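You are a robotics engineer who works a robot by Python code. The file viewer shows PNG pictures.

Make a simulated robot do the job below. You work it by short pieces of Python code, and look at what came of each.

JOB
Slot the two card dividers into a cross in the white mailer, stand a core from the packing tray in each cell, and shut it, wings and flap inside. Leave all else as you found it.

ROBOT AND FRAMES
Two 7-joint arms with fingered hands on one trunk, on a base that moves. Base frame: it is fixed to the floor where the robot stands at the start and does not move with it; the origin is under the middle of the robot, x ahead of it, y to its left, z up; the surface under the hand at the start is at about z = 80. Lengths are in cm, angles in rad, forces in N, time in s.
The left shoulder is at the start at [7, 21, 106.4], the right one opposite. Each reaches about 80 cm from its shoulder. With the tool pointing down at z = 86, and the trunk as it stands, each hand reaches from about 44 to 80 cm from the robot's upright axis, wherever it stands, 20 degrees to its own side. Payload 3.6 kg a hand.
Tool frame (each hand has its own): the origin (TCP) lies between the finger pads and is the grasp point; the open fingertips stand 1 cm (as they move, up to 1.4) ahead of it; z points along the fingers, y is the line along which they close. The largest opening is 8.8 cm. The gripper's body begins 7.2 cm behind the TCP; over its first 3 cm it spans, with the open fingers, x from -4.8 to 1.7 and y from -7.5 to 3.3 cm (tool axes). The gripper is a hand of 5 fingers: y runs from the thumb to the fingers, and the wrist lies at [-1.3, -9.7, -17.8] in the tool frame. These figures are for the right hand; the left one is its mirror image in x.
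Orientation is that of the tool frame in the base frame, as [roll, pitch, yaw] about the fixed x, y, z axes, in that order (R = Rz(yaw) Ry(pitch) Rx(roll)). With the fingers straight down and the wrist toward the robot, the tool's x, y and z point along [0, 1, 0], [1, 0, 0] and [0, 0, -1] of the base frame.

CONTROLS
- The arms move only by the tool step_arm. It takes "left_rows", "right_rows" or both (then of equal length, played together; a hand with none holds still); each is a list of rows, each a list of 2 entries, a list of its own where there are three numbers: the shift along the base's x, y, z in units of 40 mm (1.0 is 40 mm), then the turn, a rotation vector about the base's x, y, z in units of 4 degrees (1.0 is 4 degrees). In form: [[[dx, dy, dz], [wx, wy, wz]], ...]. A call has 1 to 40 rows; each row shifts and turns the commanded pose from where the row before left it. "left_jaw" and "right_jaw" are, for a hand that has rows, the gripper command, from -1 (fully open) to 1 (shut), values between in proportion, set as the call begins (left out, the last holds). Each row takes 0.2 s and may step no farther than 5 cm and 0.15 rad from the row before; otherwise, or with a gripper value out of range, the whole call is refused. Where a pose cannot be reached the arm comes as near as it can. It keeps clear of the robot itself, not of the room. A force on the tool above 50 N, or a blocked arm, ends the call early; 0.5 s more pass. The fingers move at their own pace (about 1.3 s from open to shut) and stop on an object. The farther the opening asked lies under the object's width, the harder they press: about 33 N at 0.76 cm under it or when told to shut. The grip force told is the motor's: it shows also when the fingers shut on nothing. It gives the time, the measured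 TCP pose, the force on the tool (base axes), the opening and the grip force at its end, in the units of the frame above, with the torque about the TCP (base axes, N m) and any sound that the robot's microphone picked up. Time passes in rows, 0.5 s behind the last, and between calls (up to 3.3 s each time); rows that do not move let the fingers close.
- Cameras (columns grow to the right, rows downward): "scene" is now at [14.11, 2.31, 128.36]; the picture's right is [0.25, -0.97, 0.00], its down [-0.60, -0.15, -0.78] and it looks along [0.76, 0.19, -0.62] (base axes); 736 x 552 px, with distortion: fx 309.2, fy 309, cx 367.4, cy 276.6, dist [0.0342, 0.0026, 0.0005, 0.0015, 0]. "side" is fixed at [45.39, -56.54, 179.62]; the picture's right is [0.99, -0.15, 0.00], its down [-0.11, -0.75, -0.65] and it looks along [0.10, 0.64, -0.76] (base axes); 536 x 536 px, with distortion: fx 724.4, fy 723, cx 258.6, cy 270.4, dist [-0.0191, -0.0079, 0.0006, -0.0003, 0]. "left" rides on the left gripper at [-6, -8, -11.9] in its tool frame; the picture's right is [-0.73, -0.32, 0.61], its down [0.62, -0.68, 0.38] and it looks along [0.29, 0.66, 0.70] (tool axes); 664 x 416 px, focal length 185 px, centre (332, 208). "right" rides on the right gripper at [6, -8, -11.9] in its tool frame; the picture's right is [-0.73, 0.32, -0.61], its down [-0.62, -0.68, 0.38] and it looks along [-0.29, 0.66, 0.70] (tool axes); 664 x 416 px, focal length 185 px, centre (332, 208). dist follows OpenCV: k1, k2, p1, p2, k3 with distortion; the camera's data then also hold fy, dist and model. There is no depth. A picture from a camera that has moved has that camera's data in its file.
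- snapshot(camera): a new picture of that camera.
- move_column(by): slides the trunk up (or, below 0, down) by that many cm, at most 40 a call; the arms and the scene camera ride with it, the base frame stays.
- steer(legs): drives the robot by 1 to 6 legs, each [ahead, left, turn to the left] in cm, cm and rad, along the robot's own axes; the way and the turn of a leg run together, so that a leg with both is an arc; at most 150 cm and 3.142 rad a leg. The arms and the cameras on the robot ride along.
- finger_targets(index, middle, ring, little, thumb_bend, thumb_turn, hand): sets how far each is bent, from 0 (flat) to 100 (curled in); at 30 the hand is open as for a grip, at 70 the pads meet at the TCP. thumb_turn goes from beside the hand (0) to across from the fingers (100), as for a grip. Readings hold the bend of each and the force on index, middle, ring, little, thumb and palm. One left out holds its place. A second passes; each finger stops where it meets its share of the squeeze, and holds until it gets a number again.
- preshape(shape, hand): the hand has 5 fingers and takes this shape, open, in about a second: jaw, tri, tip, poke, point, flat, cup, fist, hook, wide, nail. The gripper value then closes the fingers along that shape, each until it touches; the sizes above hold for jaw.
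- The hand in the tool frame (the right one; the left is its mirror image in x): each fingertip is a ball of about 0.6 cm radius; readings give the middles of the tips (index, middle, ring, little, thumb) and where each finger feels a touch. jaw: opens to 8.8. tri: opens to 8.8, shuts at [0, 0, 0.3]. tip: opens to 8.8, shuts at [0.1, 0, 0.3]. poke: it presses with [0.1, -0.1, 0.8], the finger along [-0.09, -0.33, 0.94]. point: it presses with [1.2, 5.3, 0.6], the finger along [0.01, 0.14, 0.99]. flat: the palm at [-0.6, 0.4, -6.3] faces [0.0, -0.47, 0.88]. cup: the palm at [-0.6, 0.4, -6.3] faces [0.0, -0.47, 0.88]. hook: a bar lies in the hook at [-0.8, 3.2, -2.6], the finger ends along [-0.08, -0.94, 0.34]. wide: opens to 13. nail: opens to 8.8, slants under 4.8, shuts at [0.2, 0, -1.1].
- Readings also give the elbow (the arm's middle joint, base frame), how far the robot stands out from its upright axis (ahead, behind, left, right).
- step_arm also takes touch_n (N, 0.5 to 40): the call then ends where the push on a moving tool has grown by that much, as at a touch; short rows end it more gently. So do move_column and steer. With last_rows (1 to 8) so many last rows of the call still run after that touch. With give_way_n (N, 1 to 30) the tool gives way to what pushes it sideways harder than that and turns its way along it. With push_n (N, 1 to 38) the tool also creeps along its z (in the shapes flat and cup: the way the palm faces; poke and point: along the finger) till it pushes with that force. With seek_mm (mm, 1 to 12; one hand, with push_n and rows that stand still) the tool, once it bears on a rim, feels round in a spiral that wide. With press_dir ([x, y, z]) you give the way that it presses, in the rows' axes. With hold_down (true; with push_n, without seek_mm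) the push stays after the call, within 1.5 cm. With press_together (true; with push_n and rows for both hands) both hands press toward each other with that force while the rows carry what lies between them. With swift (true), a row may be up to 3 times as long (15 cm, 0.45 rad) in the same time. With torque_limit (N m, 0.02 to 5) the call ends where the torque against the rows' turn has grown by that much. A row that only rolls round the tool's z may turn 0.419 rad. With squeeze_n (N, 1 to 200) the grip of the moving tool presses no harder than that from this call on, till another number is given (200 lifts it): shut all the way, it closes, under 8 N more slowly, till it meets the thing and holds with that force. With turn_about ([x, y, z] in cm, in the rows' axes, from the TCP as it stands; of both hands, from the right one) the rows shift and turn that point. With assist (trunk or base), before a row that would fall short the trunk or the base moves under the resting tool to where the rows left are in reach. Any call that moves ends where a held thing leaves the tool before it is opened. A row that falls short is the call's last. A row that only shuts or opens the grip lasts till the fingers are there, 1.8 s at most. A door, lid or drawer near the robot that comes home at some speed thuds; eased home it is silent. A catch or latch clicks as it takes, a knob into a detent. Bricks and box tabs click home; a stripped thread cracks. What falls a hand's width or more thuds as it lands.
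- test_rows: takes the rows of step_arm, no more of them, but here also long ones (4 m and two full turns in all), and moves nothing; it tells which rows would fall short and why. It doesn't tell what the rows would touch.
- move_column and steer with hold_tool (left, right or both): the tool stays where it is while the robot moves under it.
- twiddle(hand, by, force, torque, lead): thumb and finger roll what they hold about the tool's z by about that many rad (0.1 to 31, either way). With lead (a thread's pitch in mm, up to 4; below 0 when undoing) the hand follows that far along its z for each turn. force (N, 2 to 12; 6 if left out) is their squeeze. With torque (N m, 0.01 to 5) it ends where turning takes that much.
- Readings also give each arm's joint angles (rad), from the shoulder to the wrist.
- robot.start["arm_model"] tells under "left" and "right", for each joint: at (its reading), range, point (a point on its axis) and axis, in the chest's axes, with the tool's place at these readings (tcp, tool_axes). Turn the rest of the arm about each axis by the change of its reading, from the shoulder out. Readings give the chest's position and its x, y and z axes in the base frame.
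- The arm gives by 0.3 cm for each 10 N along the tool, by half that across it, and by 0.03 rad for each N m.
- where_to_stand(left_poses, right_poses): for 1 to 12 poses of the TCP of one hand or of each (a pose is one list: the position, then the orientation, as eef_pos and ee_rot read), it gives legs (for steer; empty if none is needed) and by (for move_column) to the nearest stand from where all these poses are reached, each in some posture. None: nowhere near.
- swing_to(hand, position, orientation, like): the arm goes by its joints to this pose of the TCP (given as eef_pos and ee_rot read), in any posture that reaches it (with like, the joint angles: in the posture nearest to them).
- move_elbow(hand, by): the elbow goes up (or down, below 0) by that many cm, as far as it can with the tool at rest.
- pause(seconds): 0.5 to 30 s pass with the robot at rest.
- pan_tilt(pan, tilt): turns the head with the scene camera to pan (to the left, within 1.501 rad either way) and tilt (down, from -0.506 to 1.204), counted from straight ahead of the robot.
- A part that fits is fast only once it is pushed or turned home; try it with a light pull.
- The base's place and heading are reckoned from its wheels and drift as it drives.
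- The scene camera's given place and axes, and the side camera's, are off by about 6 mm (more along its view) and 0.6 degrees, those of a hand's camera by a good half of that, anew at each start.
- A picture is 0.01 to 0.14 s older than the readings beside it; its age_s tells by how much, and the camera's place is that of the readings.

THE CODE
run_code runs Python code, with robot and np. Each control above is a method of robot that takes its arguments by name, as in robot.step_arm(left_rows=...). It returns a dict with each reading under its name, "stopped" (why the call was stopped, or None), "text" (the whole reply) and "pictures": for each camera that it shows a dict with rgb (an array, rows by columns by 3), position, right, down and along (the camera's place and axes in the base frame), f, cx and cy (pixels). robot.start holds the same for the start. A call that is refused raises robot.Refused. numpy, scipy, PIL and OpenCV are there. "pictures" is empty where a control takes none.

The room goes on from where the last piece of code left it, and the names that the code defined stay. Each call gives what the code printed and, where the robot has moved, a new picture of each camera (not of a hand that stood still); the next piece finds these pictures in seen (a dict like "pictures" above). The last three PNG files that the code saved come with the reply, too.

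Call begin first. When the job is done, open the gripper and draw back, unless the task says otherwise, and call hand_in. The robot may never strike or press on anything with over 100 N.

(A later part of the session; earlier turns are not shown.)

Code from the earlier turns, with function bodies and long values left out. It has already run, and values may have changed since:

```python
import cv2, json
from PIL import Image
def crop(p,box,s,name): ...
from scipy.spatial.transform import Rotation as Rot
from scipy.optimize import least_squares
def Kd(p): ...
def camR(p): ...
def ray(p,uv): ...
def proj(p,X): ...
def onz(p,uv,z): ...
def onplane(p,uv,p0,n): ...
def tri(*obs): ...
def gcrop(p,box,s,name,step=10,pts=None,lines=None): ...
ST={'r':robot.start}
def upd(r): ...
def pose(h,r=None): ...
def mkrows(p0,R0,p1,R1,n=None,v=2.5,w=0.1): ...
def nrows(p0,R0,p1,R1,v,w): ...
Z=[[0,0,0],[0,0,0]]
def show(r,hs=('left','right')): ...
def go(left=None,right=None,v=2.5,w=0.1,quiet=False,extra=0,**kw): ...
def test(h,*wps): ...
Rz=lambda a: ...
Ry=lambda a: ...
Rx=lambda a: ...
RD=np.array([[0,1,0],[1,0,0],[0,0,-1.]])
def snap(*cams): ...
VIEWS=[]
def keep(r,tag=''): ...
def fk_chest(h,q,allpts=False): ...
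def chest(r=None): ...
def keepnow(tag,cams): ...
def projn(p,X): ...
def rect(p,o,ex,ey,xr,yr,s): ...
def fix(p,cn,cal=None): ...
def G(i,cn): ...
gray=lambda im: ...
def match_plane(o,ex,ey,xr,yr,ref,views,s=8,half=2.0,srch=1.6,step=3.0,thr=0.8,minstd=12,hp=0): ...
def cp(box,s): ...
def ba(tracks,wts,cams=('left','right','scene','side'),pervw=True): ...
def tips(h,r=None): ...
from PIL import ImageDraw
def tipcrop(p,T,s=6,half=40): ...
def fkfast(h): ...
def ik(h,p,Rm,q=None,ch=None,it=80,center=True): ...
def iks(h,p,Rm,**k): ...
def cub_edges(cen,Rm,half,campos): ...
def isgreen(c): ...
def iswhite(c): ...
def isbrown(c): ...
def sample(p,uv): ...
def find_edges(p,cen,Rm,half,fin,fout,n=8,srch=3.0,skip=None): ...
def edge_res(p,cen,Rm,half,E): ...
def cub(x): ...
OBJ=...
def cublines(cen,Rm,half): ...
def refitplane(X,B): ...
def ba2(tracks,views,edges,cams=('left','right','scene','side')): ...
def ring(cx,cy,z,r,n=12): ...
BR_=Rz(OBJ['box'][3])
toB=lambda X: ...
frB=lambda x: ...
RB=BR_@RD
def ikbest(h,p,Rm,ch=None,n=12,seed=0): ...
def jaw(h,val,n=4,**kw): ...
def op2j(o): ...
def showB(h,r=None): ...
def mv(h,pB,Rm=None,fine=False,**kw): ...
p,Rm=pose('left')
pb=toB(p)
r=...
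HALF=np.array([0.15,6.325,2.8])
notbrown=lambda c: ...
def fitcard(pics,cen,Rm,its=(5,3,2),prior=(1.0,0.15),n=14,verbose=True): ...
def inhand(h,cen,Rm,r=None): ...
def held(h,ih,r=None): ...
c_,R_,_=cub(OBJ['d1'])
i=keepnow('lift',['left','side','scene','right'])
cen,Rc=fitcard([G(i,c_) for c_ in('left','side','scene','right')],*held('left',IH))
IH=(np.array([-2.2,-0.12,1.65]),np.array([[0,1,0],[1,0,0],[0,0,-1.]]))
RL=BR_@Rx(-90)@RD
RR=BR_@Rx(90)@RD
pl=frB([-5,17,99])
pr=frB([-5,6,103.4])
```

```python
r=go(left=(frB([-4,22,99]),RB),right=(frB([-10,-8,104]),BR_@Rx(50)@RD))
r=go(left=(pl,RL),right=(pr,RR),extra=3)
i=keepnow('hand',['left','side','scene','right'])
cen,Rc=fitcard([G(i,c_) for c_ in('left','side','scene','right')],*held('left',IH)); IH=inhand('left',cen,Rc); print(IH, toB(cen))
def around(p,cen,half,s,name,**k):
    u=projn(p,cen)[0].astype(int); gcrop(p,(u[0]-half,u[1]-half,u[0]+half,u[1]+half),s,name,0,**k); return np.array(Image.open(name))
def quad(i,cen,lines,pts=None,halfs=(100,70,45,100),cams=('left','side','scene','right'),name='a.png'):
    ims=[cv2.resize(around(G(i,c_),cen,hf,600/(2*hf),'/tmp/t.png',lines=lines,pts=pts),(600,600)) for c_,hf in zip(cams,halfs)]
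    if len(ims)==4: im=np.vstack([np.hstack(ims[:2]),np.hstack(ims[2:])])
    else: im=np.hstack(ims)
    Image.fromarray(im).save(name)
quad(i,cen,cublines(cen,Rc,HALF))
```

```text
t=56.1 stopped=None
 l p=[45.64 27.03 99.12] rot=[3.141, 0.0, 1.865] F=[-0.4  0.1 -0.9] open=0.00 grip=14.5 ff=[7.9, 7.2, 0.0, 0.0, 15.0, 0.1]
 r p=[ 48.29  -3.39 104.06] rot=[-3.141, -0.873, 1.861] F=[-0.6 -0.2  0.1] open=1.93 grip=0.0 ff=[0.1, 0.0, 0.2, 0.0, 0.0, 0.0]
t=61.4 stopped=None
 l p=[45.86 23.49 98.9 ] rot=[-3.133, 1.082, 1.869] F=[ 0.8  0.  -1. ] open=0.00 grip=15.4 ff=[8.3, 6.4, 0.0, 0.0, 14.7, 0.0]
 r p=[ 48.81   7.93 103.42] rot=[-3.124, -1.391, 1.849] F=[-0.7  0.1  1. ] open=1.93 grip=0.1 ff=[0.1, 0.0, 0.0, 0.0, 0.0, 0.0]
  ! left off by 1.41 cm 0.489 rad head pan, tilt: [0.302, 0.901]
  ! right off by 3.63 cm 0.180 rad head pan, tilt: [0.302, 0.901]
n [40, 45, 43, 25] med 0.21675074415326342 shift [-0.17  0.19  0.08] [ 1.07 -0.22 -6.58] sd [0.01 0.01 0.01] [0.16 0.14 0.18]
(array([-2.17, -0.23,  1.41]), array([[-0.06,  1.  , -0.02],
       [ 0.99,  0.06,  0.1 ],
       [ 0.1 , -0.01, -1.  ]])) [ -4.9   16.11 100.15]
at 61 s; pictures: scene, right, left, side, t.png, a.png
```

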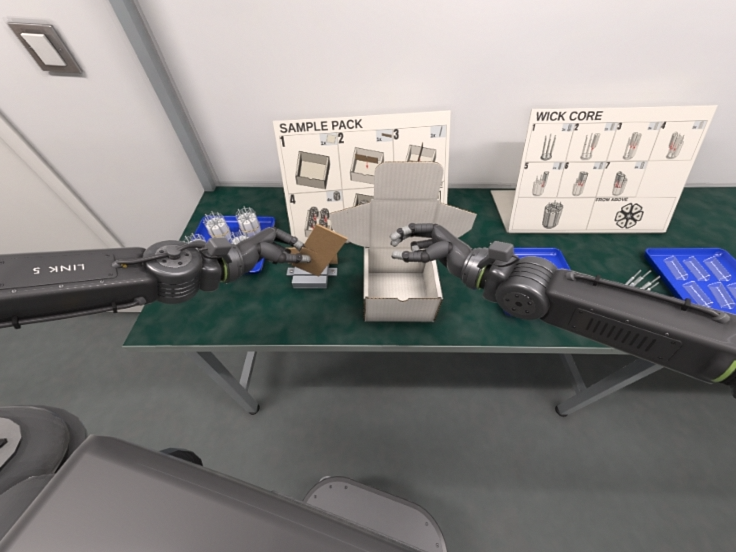

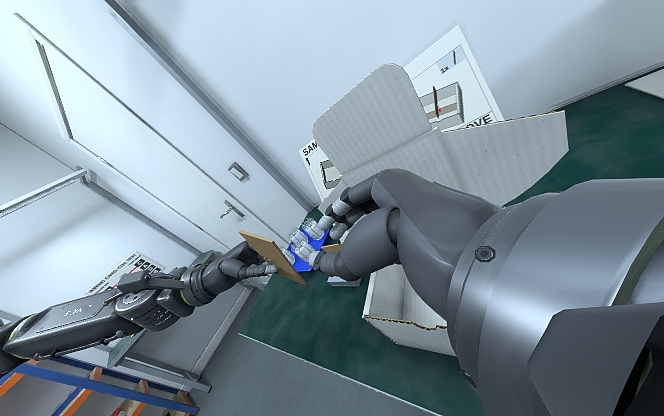

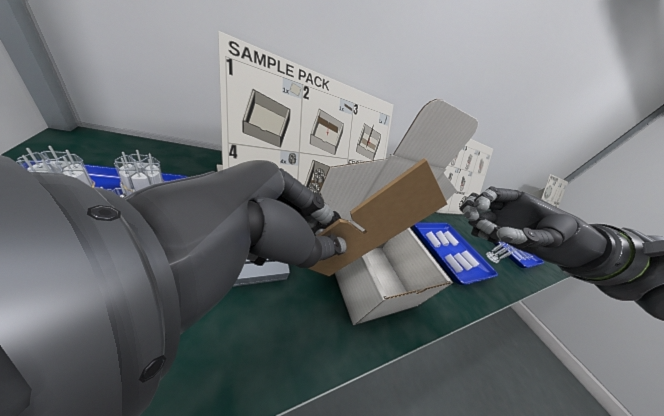

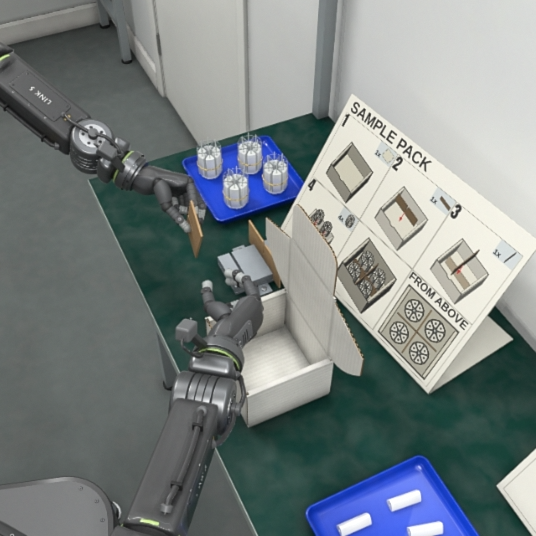

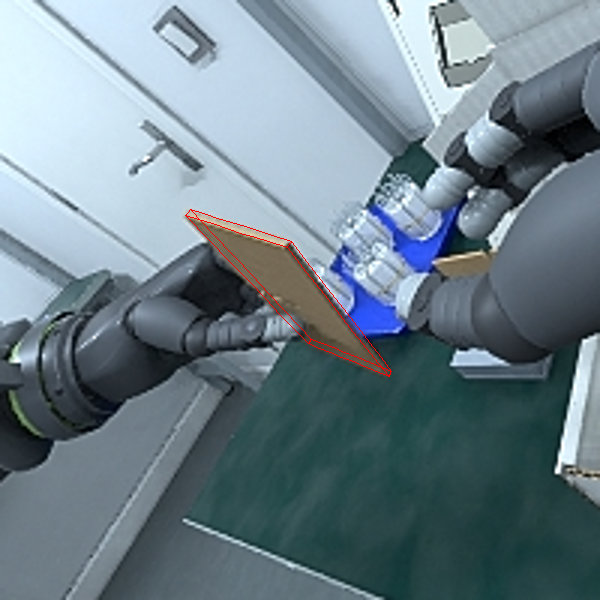

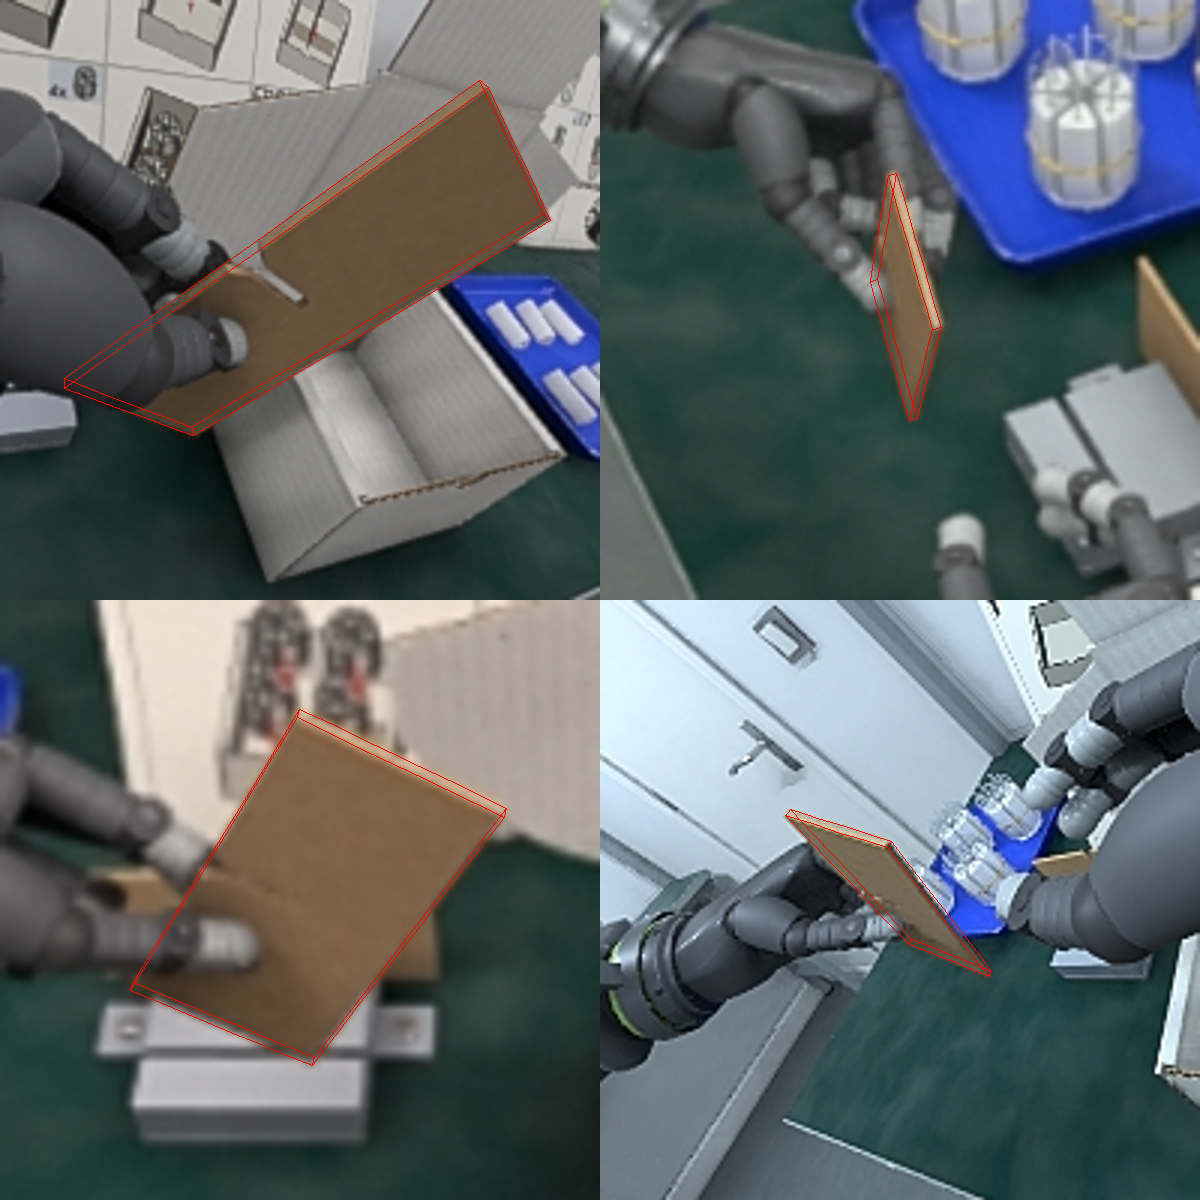

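```python
print(ST['r']['text']); 
rr=robot.snapshot(camera='side'); print(rr['text'][:600])
```

```text
clock: 61.4
left_eef_pos: [45.86, 23.49, 98.9]
left_ee_rot: [-3.133, 1.082, 1.869]
left_force: [0.8, 0.0, -1.0]
left_wrist_torque: [0.01, 0.0, -0.03]
left_opening: 0.0
left_grip_force: 15.4
left_shape: tri
left_bend: [69.0, 70.0, 100.0, 100.0, 71.0, 100.0]
left_finger forces: [8.3, 6.4, 0.0, 0.0, 14.7, 0.0]
left_fingertips: [[-0.79, 0.37, 0.37], [0.72, 0.55, 0.32], [2.14, -0.43, -5.51], [3.07, -0.43, -6.02], [-0.07, -0.58, 0.21]]
left_touch: [[-0.75, 0.16, 0.45], [0.7, 0.14, 0.31], -, -, [-0.15, -0.07, 0.29]]
left_joint angles: [1.021, 1.552, -1.543, 2.203, -0.475, -0.138, 3.03]
left_elbow: [10.09, 51.66, 118.63]
left hand out of reach, approached as far as the arm can: row 12 (row 12: joint 7 at its end (1 is at the shoulder); short by 0.3 cm and 0.087 rad)
right_eef_pos: [48.81, 7.93, 103.42]
right_ee_rot: [-3.124, -1.391, 1.849]
right_force: [-0.7, 0.1, 1.0]
right_wrist_torque: [0.02, 0.02, 0.01]
right_opening: 1.93
right_grip_force: 0.1
right_shape: tri
right_bend: [61.0, 61.0, 95.0, 96.0, 62.0, 100.0]
right_finger forces: [0.1, 0.0, 0.0, 0.0, 0.0, 0.0]
right_fingertips: [[0.68, 1.63, 0.37], [-0.63, 1.6, 0.36], [-2.04, -0.6, -4.7], [-3.04, -0.7, -5.1], [-0.01, -1.71, 0.23]]
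right_joint angles: [1.29, 0.653, -1.7, 1.815, 1.265, 0.089, 1.475]
right_elbow: [31.83, -37.23, 113.13]
left joints allow a turn about the tool's z of: [0.0, 0.0]
right joints allow a turn about the tool's z of: [2.269, -1.571]
trunk travel left (down, up): [-74.2, 19.8]
robot x, y, heading: [-0.02, 0.01, -0.003]
stands out: [54.4, 26.7, 58.3, 43.8]
chest position: [0.31, 0.08, 120.62]
chest axes: [[1.0, 0.0, -0.0023], [0.0, 1.0, -0.0009], [0.0023, 0.0009, 1.0]]
head pan, tilt: [0.302, 0.901]
taken
at 61 s; pictures: none, as the robot has not moved
```

```python
def notes(r):
    ex_=[l for l in r['text'].split('\n') if l and not any(l.startswith(k) for k in('clock','left_','right_','left joints','right joints','trunk','robot x','stands','chest','head'))]
    if ex_: print('   NOTE',ex_)
    return ex_
def go(left=None,right=None,v=2.5,w=0.1,quiet=False,extra=0,**kw):
    T={}
    for h,t in (('left',left),('right',right)):
        if t is not None:
            p0,R0=pose(h); p1=p0 if t[0] is None else np.array(t[0],float); R1=R0 if (len(t)<2 or t[1] is None) else t[1]
            T[h]=(p0,R0,p1,R1)
    n=max(nrows(*T[h],v,w) for h in T)
    rows={h:mkrows(*T[h],n)+[Z]*extra for h in T}; n+=extra
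    for i in range(0,n,40):
        r=upd(robot.step_arm(**{h+'_rows':rows[h][i:i+40] for h in T},**kw))
        if r['stopped'] or 'out of reach' in r['text']: break
    r['off']=False
    for h in T:
        if not quiet: showB(h)
        p,Rm=pose(h); e=np.linalg.norm(p-T[h][2]); ea=np.linalg.norm(Rot.from_matrix(Rm@T[h][3].T).as_rotvec())
        if e>0.45 or ea>0.03: print('  !',h,'off by %.2f cm %.3f rad'%(e,ea),np.array(r[h+'_joint angles'])); r['off']=True
    return r
def quad(i,cen,lines,pts=None,halfs=(100,70,45,100),cams=('left','side','scene','right'),name='a.png',sz=600):
    ims=[]
    for c_,hf in zip(cams,halfs):
        p=G(i,c_); u=projn(p,cen)[0].astype(int); box=(u[0]-hf,u[1]-hf,u[0]+hf,u[1]+hf); s=sz/(2*hf)
        im=Image.fromarray(p['rgb']).crop(box).resize((sz,sz),Image.BICUBIC); d=ImageDraw.Draw(im)
        f=lambda q:((q[0]+0.5-box[0])*s,(q[1]+0.5-box[1])*s)
        for a_,b_ in (lines or []): d.line([f(q) for q in projn(p,np.linspace(a_,b_,6))],fill=(255,0,0))
        if pts is not None:
            for q in projn(p,pts): x,y=f(q); d.ellipse([x-3,y-3,x+3,y+3],outline=(0,255,0))
        ims.append(np.array(im))
    Image.fromarray(np.vstack([np.hstack(ims[:2]),np.hstack(ims[2:])]) if len(ims)==4 else np.hstack(ims)).save(name)
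r=upd(robot.move_elbow(hand='left',by=-13)); showB('left'); print(r['left_joint angles'],r['left_elbow'])
test('left',(pl,RL))
```

```text
left B: [-4.67 18.39 98.88] rot vs RB [-62.17   0.12  -0.  ] F [-0.12 -0.38 -0.6 ] open 0.00 grip 14.8 [8.2, 6.2, 0.0, 0.0, 14.4, 0.0] stopped: None
    ['left hand out of reach, approached as far as the arm can: row 1']
[1.14, 1.583, -1.599, 2.236, -0.068, -0.127, 2.658] [9.28, 51.45, 117.46]
every row is in reach
left fingertips at the last pose, as now bent (base frame): [[46.2, 21.8, 100.0], [46.5, 22.0, 98.3], [43.8, 27.3, 97.0], [43.6, 27.7, 96.0], [45.4, 21.7, 99.1]]
at 64 s; pictures: scene, side
```

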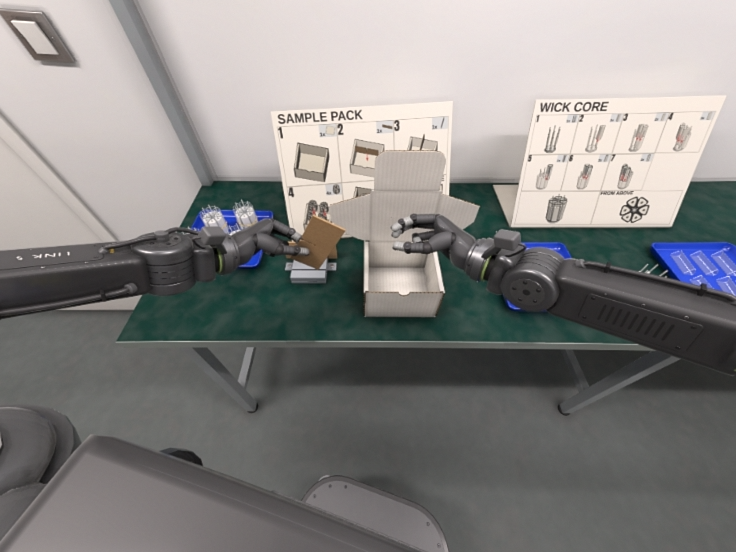

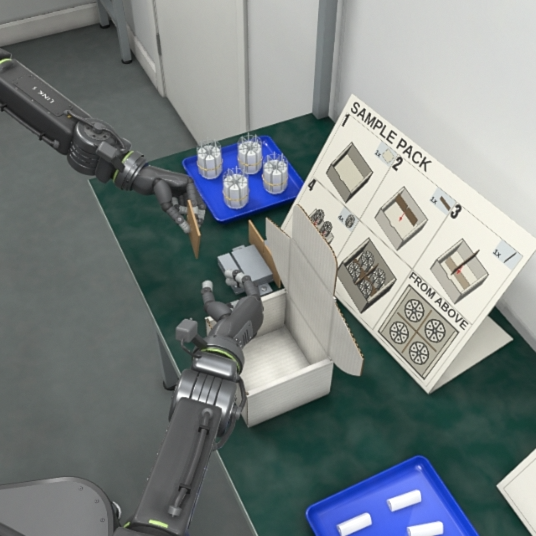

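```python
print(ST['r']['chest position']); showB('right')
r=go(left=(pl,RL),w=0.07,extra=2); print(r['left_joint angles'],r['left_elbow'])
r=go(right=(pr,RR),w=0.07,extra=3); print(r['right_joint angles'],r['chest position'])
i=keepnow('hand',['left','side','scene','right'])
cen,Rc=fitcard([G(i,c_) for c_ in('left','side','scene','right')],*held('left',IH)); IH=inhand('left',cen,Rc); print(IH, toB(cen))
quad(i,cen,cublines(cen,Rc,HALF))
```

```text
[0.29, 0.16, 118.61]
right B: [ -6.3    2.59 103.41] rot vs RB [79.7   0.29  0.04] F [ 0.15  0.16 -0.1 ] open 1.93 grip 0.0 [0.0, 0.0, 0.0, 0.1, 0.1, 0.0] stopped: None
    ['left hand out of reach, approached as far as the arm can: row 1']
left B: [-5.14 18.02 99.36] rot vs RB [-68.37   3.04   3.17] F [-0.35 -0.29 -0.21] open 0.00 grip 14.9 [9.1, 6.0, 0.0, 0.0, 14.9, 0.0] stopped: None
  ! left off by 1.09 cm 0.384 rad [ 1.54  1.59 -2.    2.25 -0.32 -0.1   3.03]
[1.545, 1.593, -1.995, 2.246, -0.323, -0.099, 3.028] [8.97, 52.12, 116.57]
right B: [ -4.89   6.03 103.54] rot vs RB [90.49 -0.03 -0.18] F [ 0.16 -0.    0.06] open 1.93 grip 0.0 [0.0, 0.0, 0.0, 0.0, 0.0, 0.0] stopped: None
[1.351, 0.543, -1.749, 1.773, 1.569, 0.258, 1.333] [0.23, 0.04, 116.57]
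n [48, 49, 44, 26] med 0.32293742472653286 shift [ 0.1  -0.1  -0.43] [1.1  3.93 1.6 ] sd [0.01 0.01 0.01] [0.18 0.14 0.2 ]
(array([-1.79, -0.1 ,  1.63]), array([[ 0.01,  1.  , -0.05],
       [ 1.  , -0.  ,  0.08],
       [ 0.08, -0.05, -1.  ]])) [ -6.    16.52 102.01]
at 69 s; pictures: scene, right, left, side, a.png
```

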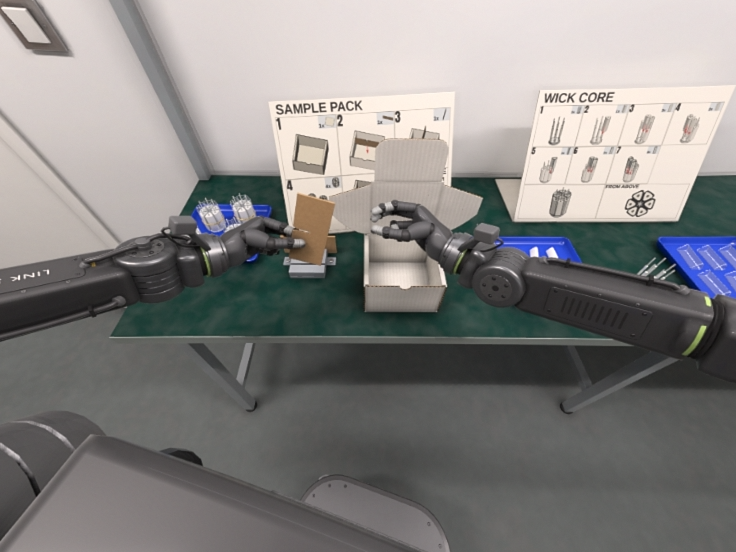

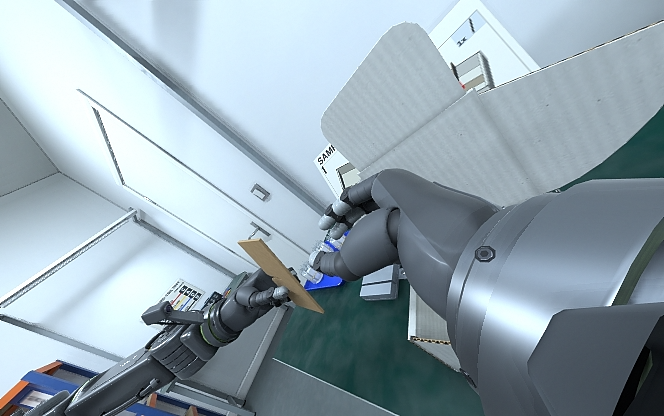

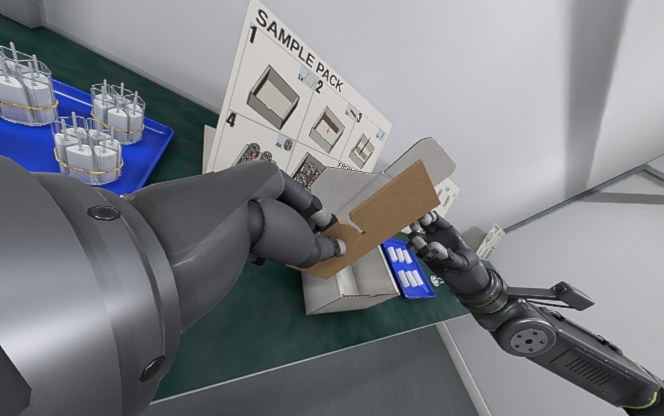

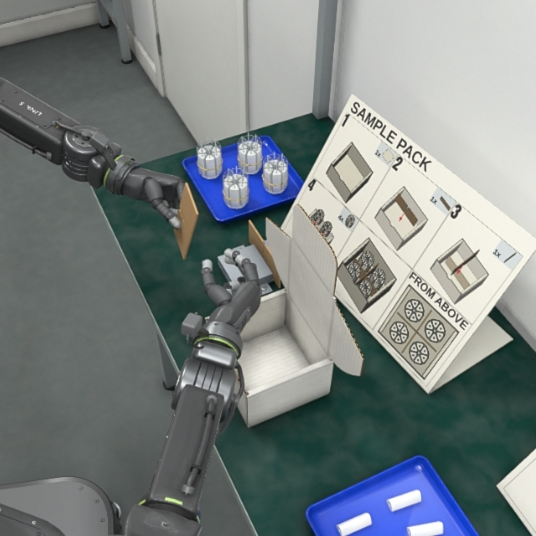

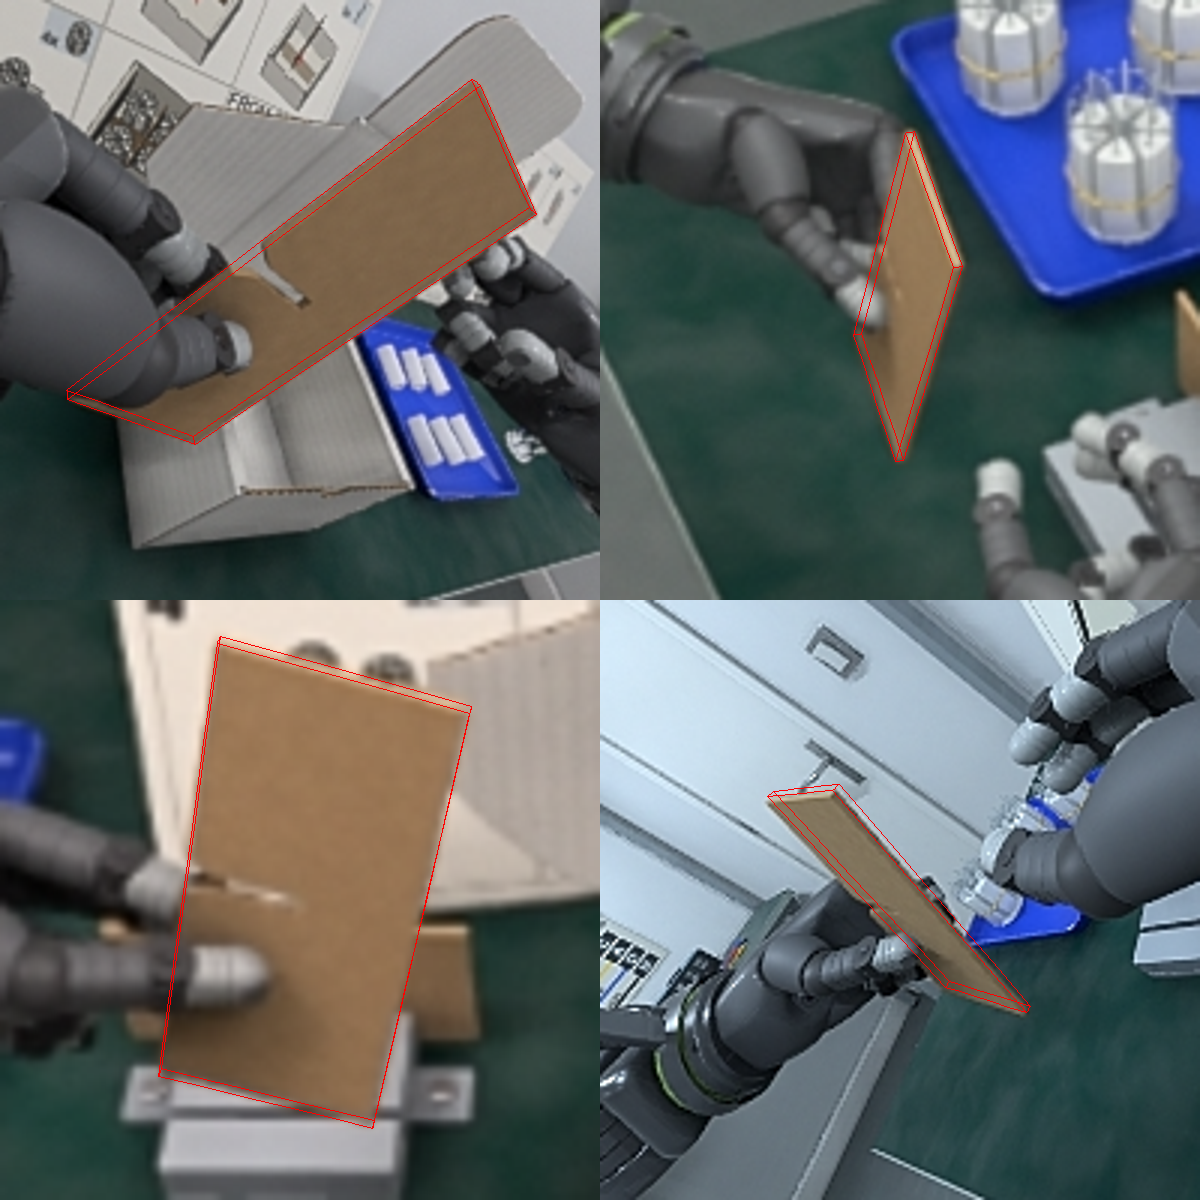

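```python
showB('left'); print(ST['r']['left_joint angles'])
r=upd(robot.pause(seconds=1)); showB('left'); print(r['left_joint angles'],r['chest position'],r['left_elbow'])
i=keepnow('hand',['left','side','scene','right'])
cen,Rc=fitcard([G(i,c_) for c_ in('left','side','scene','right')],*held('left',IH)); IH=inhand('left',cen,Rc); print(IH, toB(cen))
quad(i,cen,cublines(cen,Rc,HALF))
```

```text
left B: [ -6.14  18.49 100.61] rot vs RB [-77.62   6.26   6.57] F [-0.11  0.03  0.12] open 0.00 grip 14.9 [8.5, 6.7, 0.0, 0.0, 15.1, 0.0] stopped: None
[2.168, 1.714, -2.574, 2.272, -0.234, -0.016, 3.028]
left B: [-5.12 17.18 99.13] rot vs RB [-90.13   0.12  -0.26] F [ 0.65 -0.04  0.91] open 0.00 grip 14.9 [8.3, 6.2, 0.1, 0.1, 14.6, 0.0] stopped: None
[1.948, 1.503, -2.578, 2.176, 1.44, 0.541, 1.361] [0.31, 0.15, 114.53] [11.35, 51.2, 113.43]
n [48, 48, 41, 8] med 0.2368712551992044 shift [-0.11 -0.03  0.09] [ 1.18  2.43 -0.54] sd [0.01 0.01 0.01] [0.17 0.12 0.24]
(array([-1.89, -0.22,  1.63]), array([[ 0.04,  1.  , -0.08],
       [ 1.  , -0.04,  0.09],
       [ 0.09, -0.08, -0.99]])) [ -5.35  15.56 101.02]
at 70 s; pictures: scene, left, side, a.png
```

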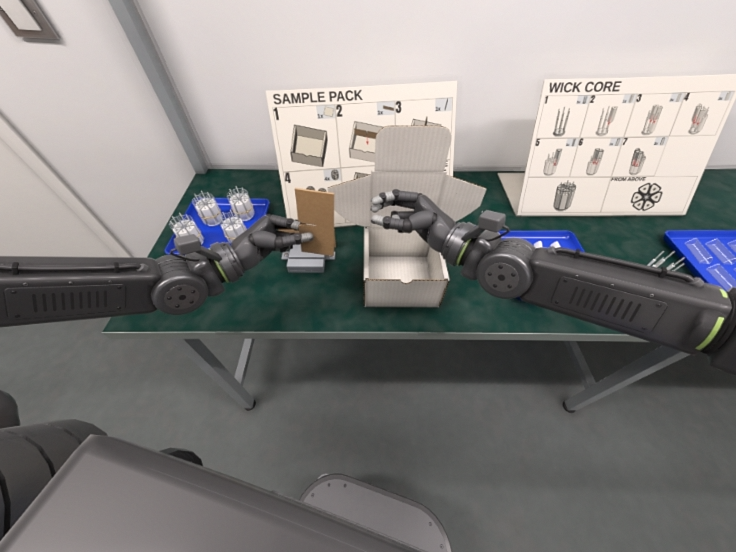

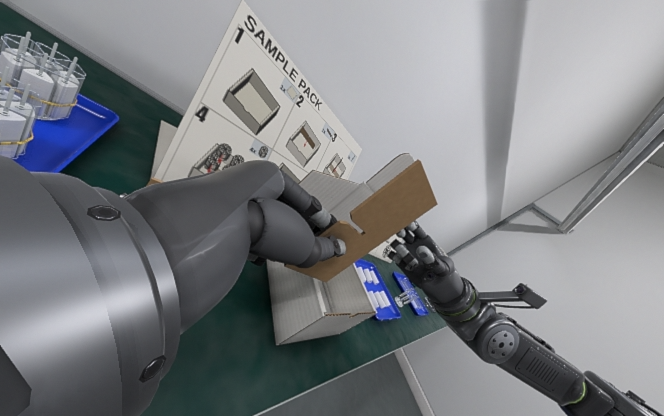

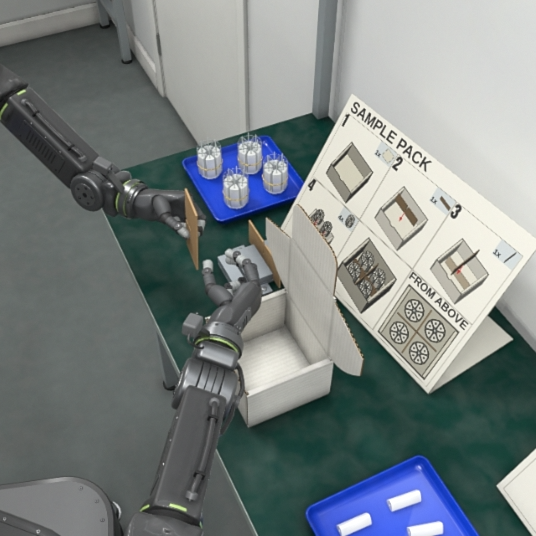

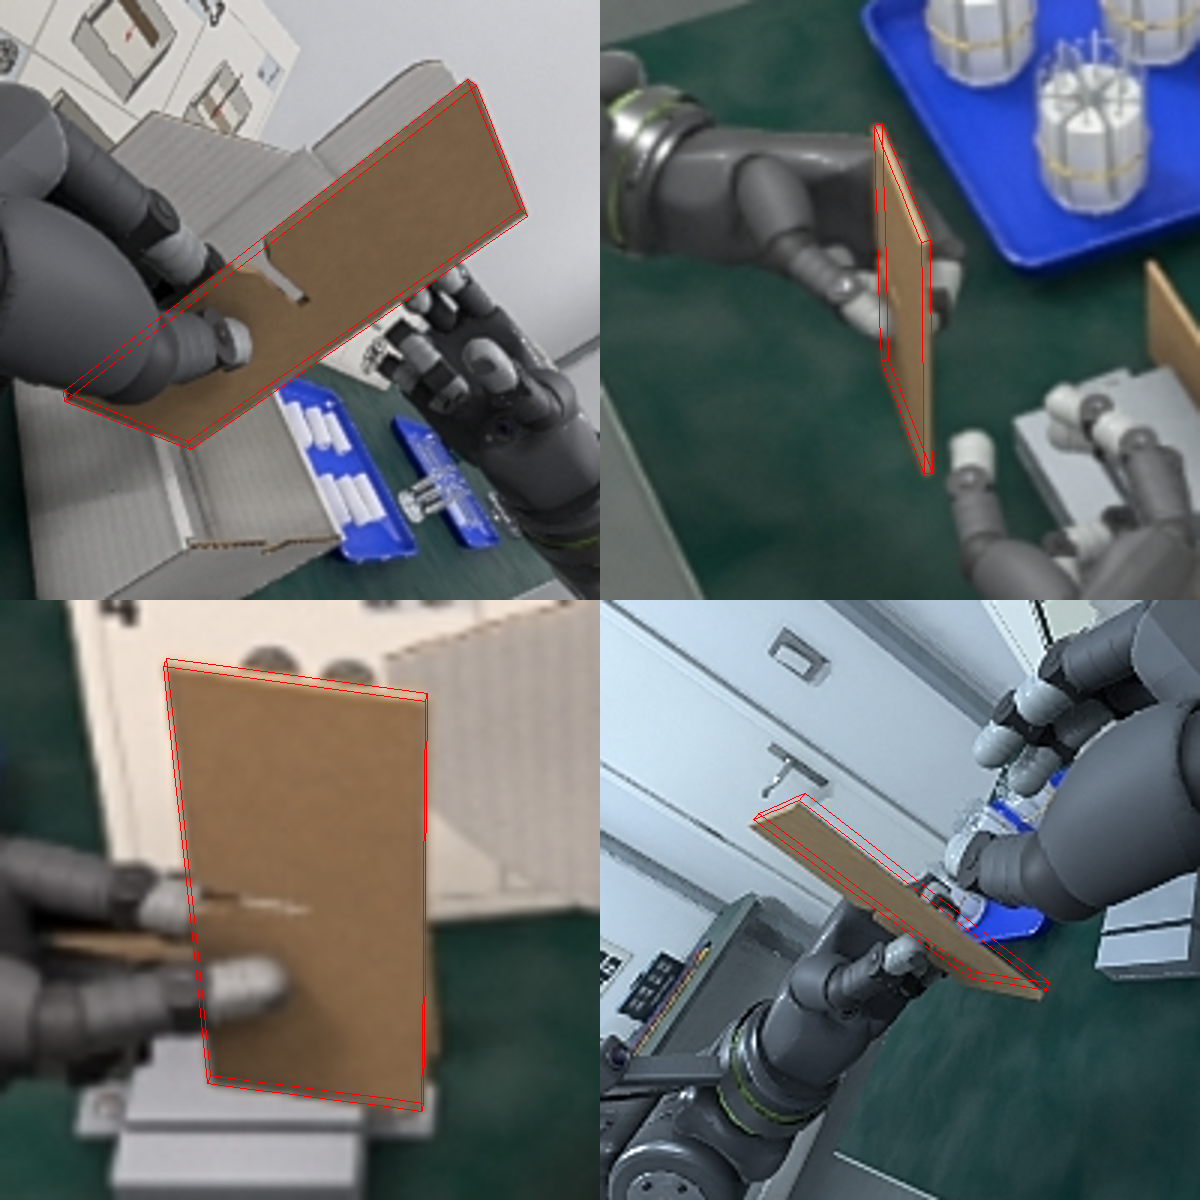

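```python
showB('right'); showB('left')
for h in('left','right'):
    p=VIEWS[i]['pics'][h]; pp,Rt=pose(h); print(h,Rt.T@(p['position']-pp),p['age_s'])
LL=cublines(*cub(OBJ['box']))+cublines(*cub(OBJ['d2']))
gcrop(G(i,'right'),(200,180,500,400),4,'a.png',0,lines=LL+cublines(cen,Rc,HALF),pts=np.vstack([tips('left'),tips('right')]))
gcrop(G(i,'left'),(250,130,520,370),4,'b.png',0,lines=LL+cublines(cen,Rc,HALF),pts=np.vstack([tips('left'),tips('right')]))
gcrop(G(i,'scene'),(250,170,470,330),5,'c.png',0,lines=LL+cublines(cen,Rc,HALF),pts=np.vstack([tips('left'),tips('right')]))
```

```text
right B: [ -4.95   5.95 103.47] rot vs RB [90.49 -0.03 -0.18] F [-0.24  0.14  0.04] open 1.93 grip 0.0 [0.0, 0.0, 0.1, 0.1, 0.0, 0.1] stopped: None
left B: [-5.12 17.18 99.13] rot vs RB [-90.13   0.12  -0.26] F [ 0.65 -0.04  0.91] open 0.00 grip 14.9 [8.3, 6.2, 0.1, 0.1, 14.6, 0.0] stopped: None
left [ -5.92  -8.06 -11.96] 0.105
right [  5.91  -8.   -11.81] 0.11
at 70 s; pictures: a.png, b.png, c.png
```

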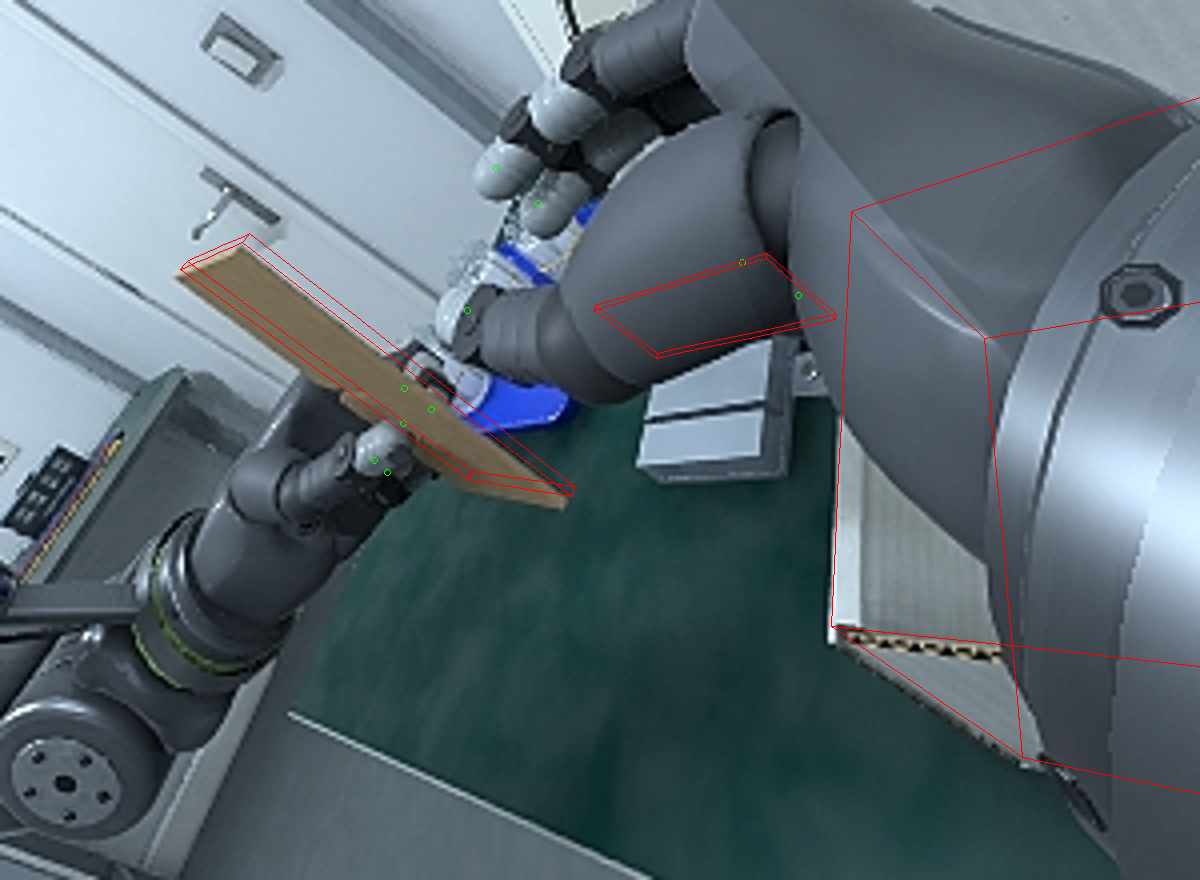

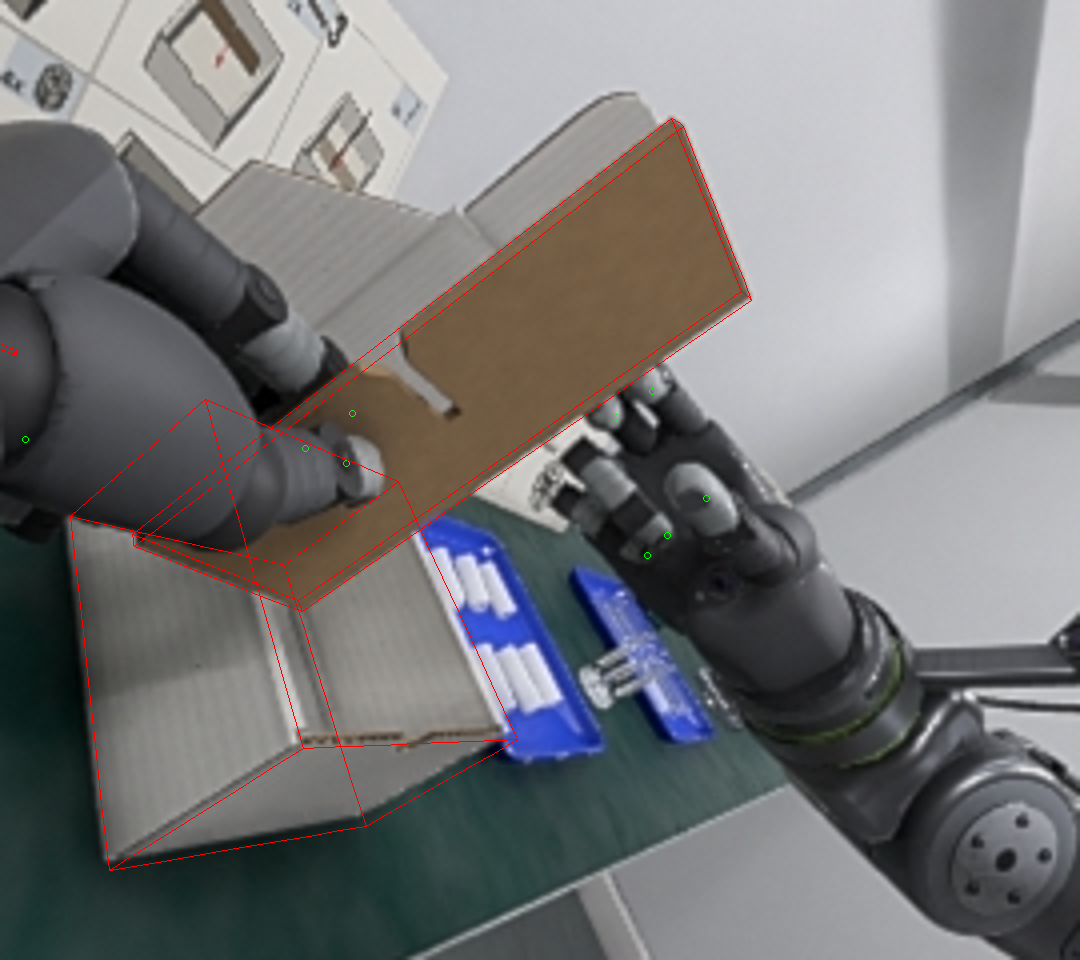

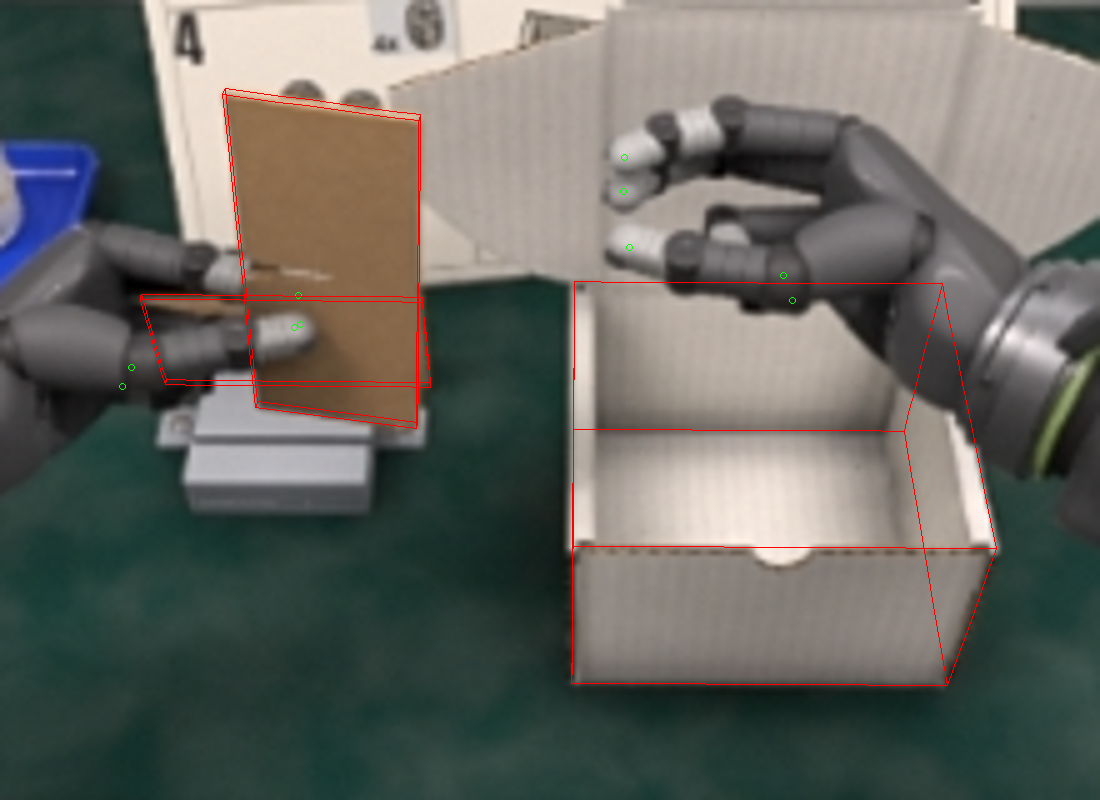

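```python
Rt=np.stack([-Rc[:,1],Rc[:,0],Rc[:,2]],1); pt=cen+Rc@np.array([0,-2.5,-1.7])
r=go(right=(pt-3.0*Rt[:,2],Rt),v=1.5,w=0.06)
r=go(right=(pt,Rt),v=0.6,touch_n=3,extra=2)
i=keepnow('hand2',['left','side','scene','right'])
cen2,Rc2=fitcard([G(i,c_) for c_ in('left','side','scene')],cen,Rc)
print(inhand('right',cen2,Rc2))
quad(i,cen,cublines(cen2,Rc2,HALF),pts=tips('right')[[0,1,4]])
```

```text
right B: [ -5.62  10.95 103.3 ] rot vs RB [94.24 -2.62 -6.13] F [-0.26 -0.86 -0.4 ] open 1.93 grip 0.1 [0.1, 0.0, 0.0, 0.0, 0.0, 0.1] stopped: None
right B: [ -5.32  13.51 103.28] rot vs RB [94.24 -2.62 -6.13] F [-0.1  -0.17 -0.28] open 1.93 grip 0.1 [0.0, 0.1, 0.0, 0.0, 0.6, 0.0] stopped: None
n [37, 34, 38] med 0.12432420325777284 shift [-0.34  0.06 -0.19] [  0.62 -12.21   0.34] sd [0.01 0.01 0.01] [0.17 0.1  0.18]
(array([-2.62, -0.44,  1.97]), array([[ 0.21, -0.98, -0.03],
       [ 0.98,  0.21, -0.02],
       [ 0.03, -0.03,  1.  ]]))
at 74 s; pictures: scene, right, side, a.png
```

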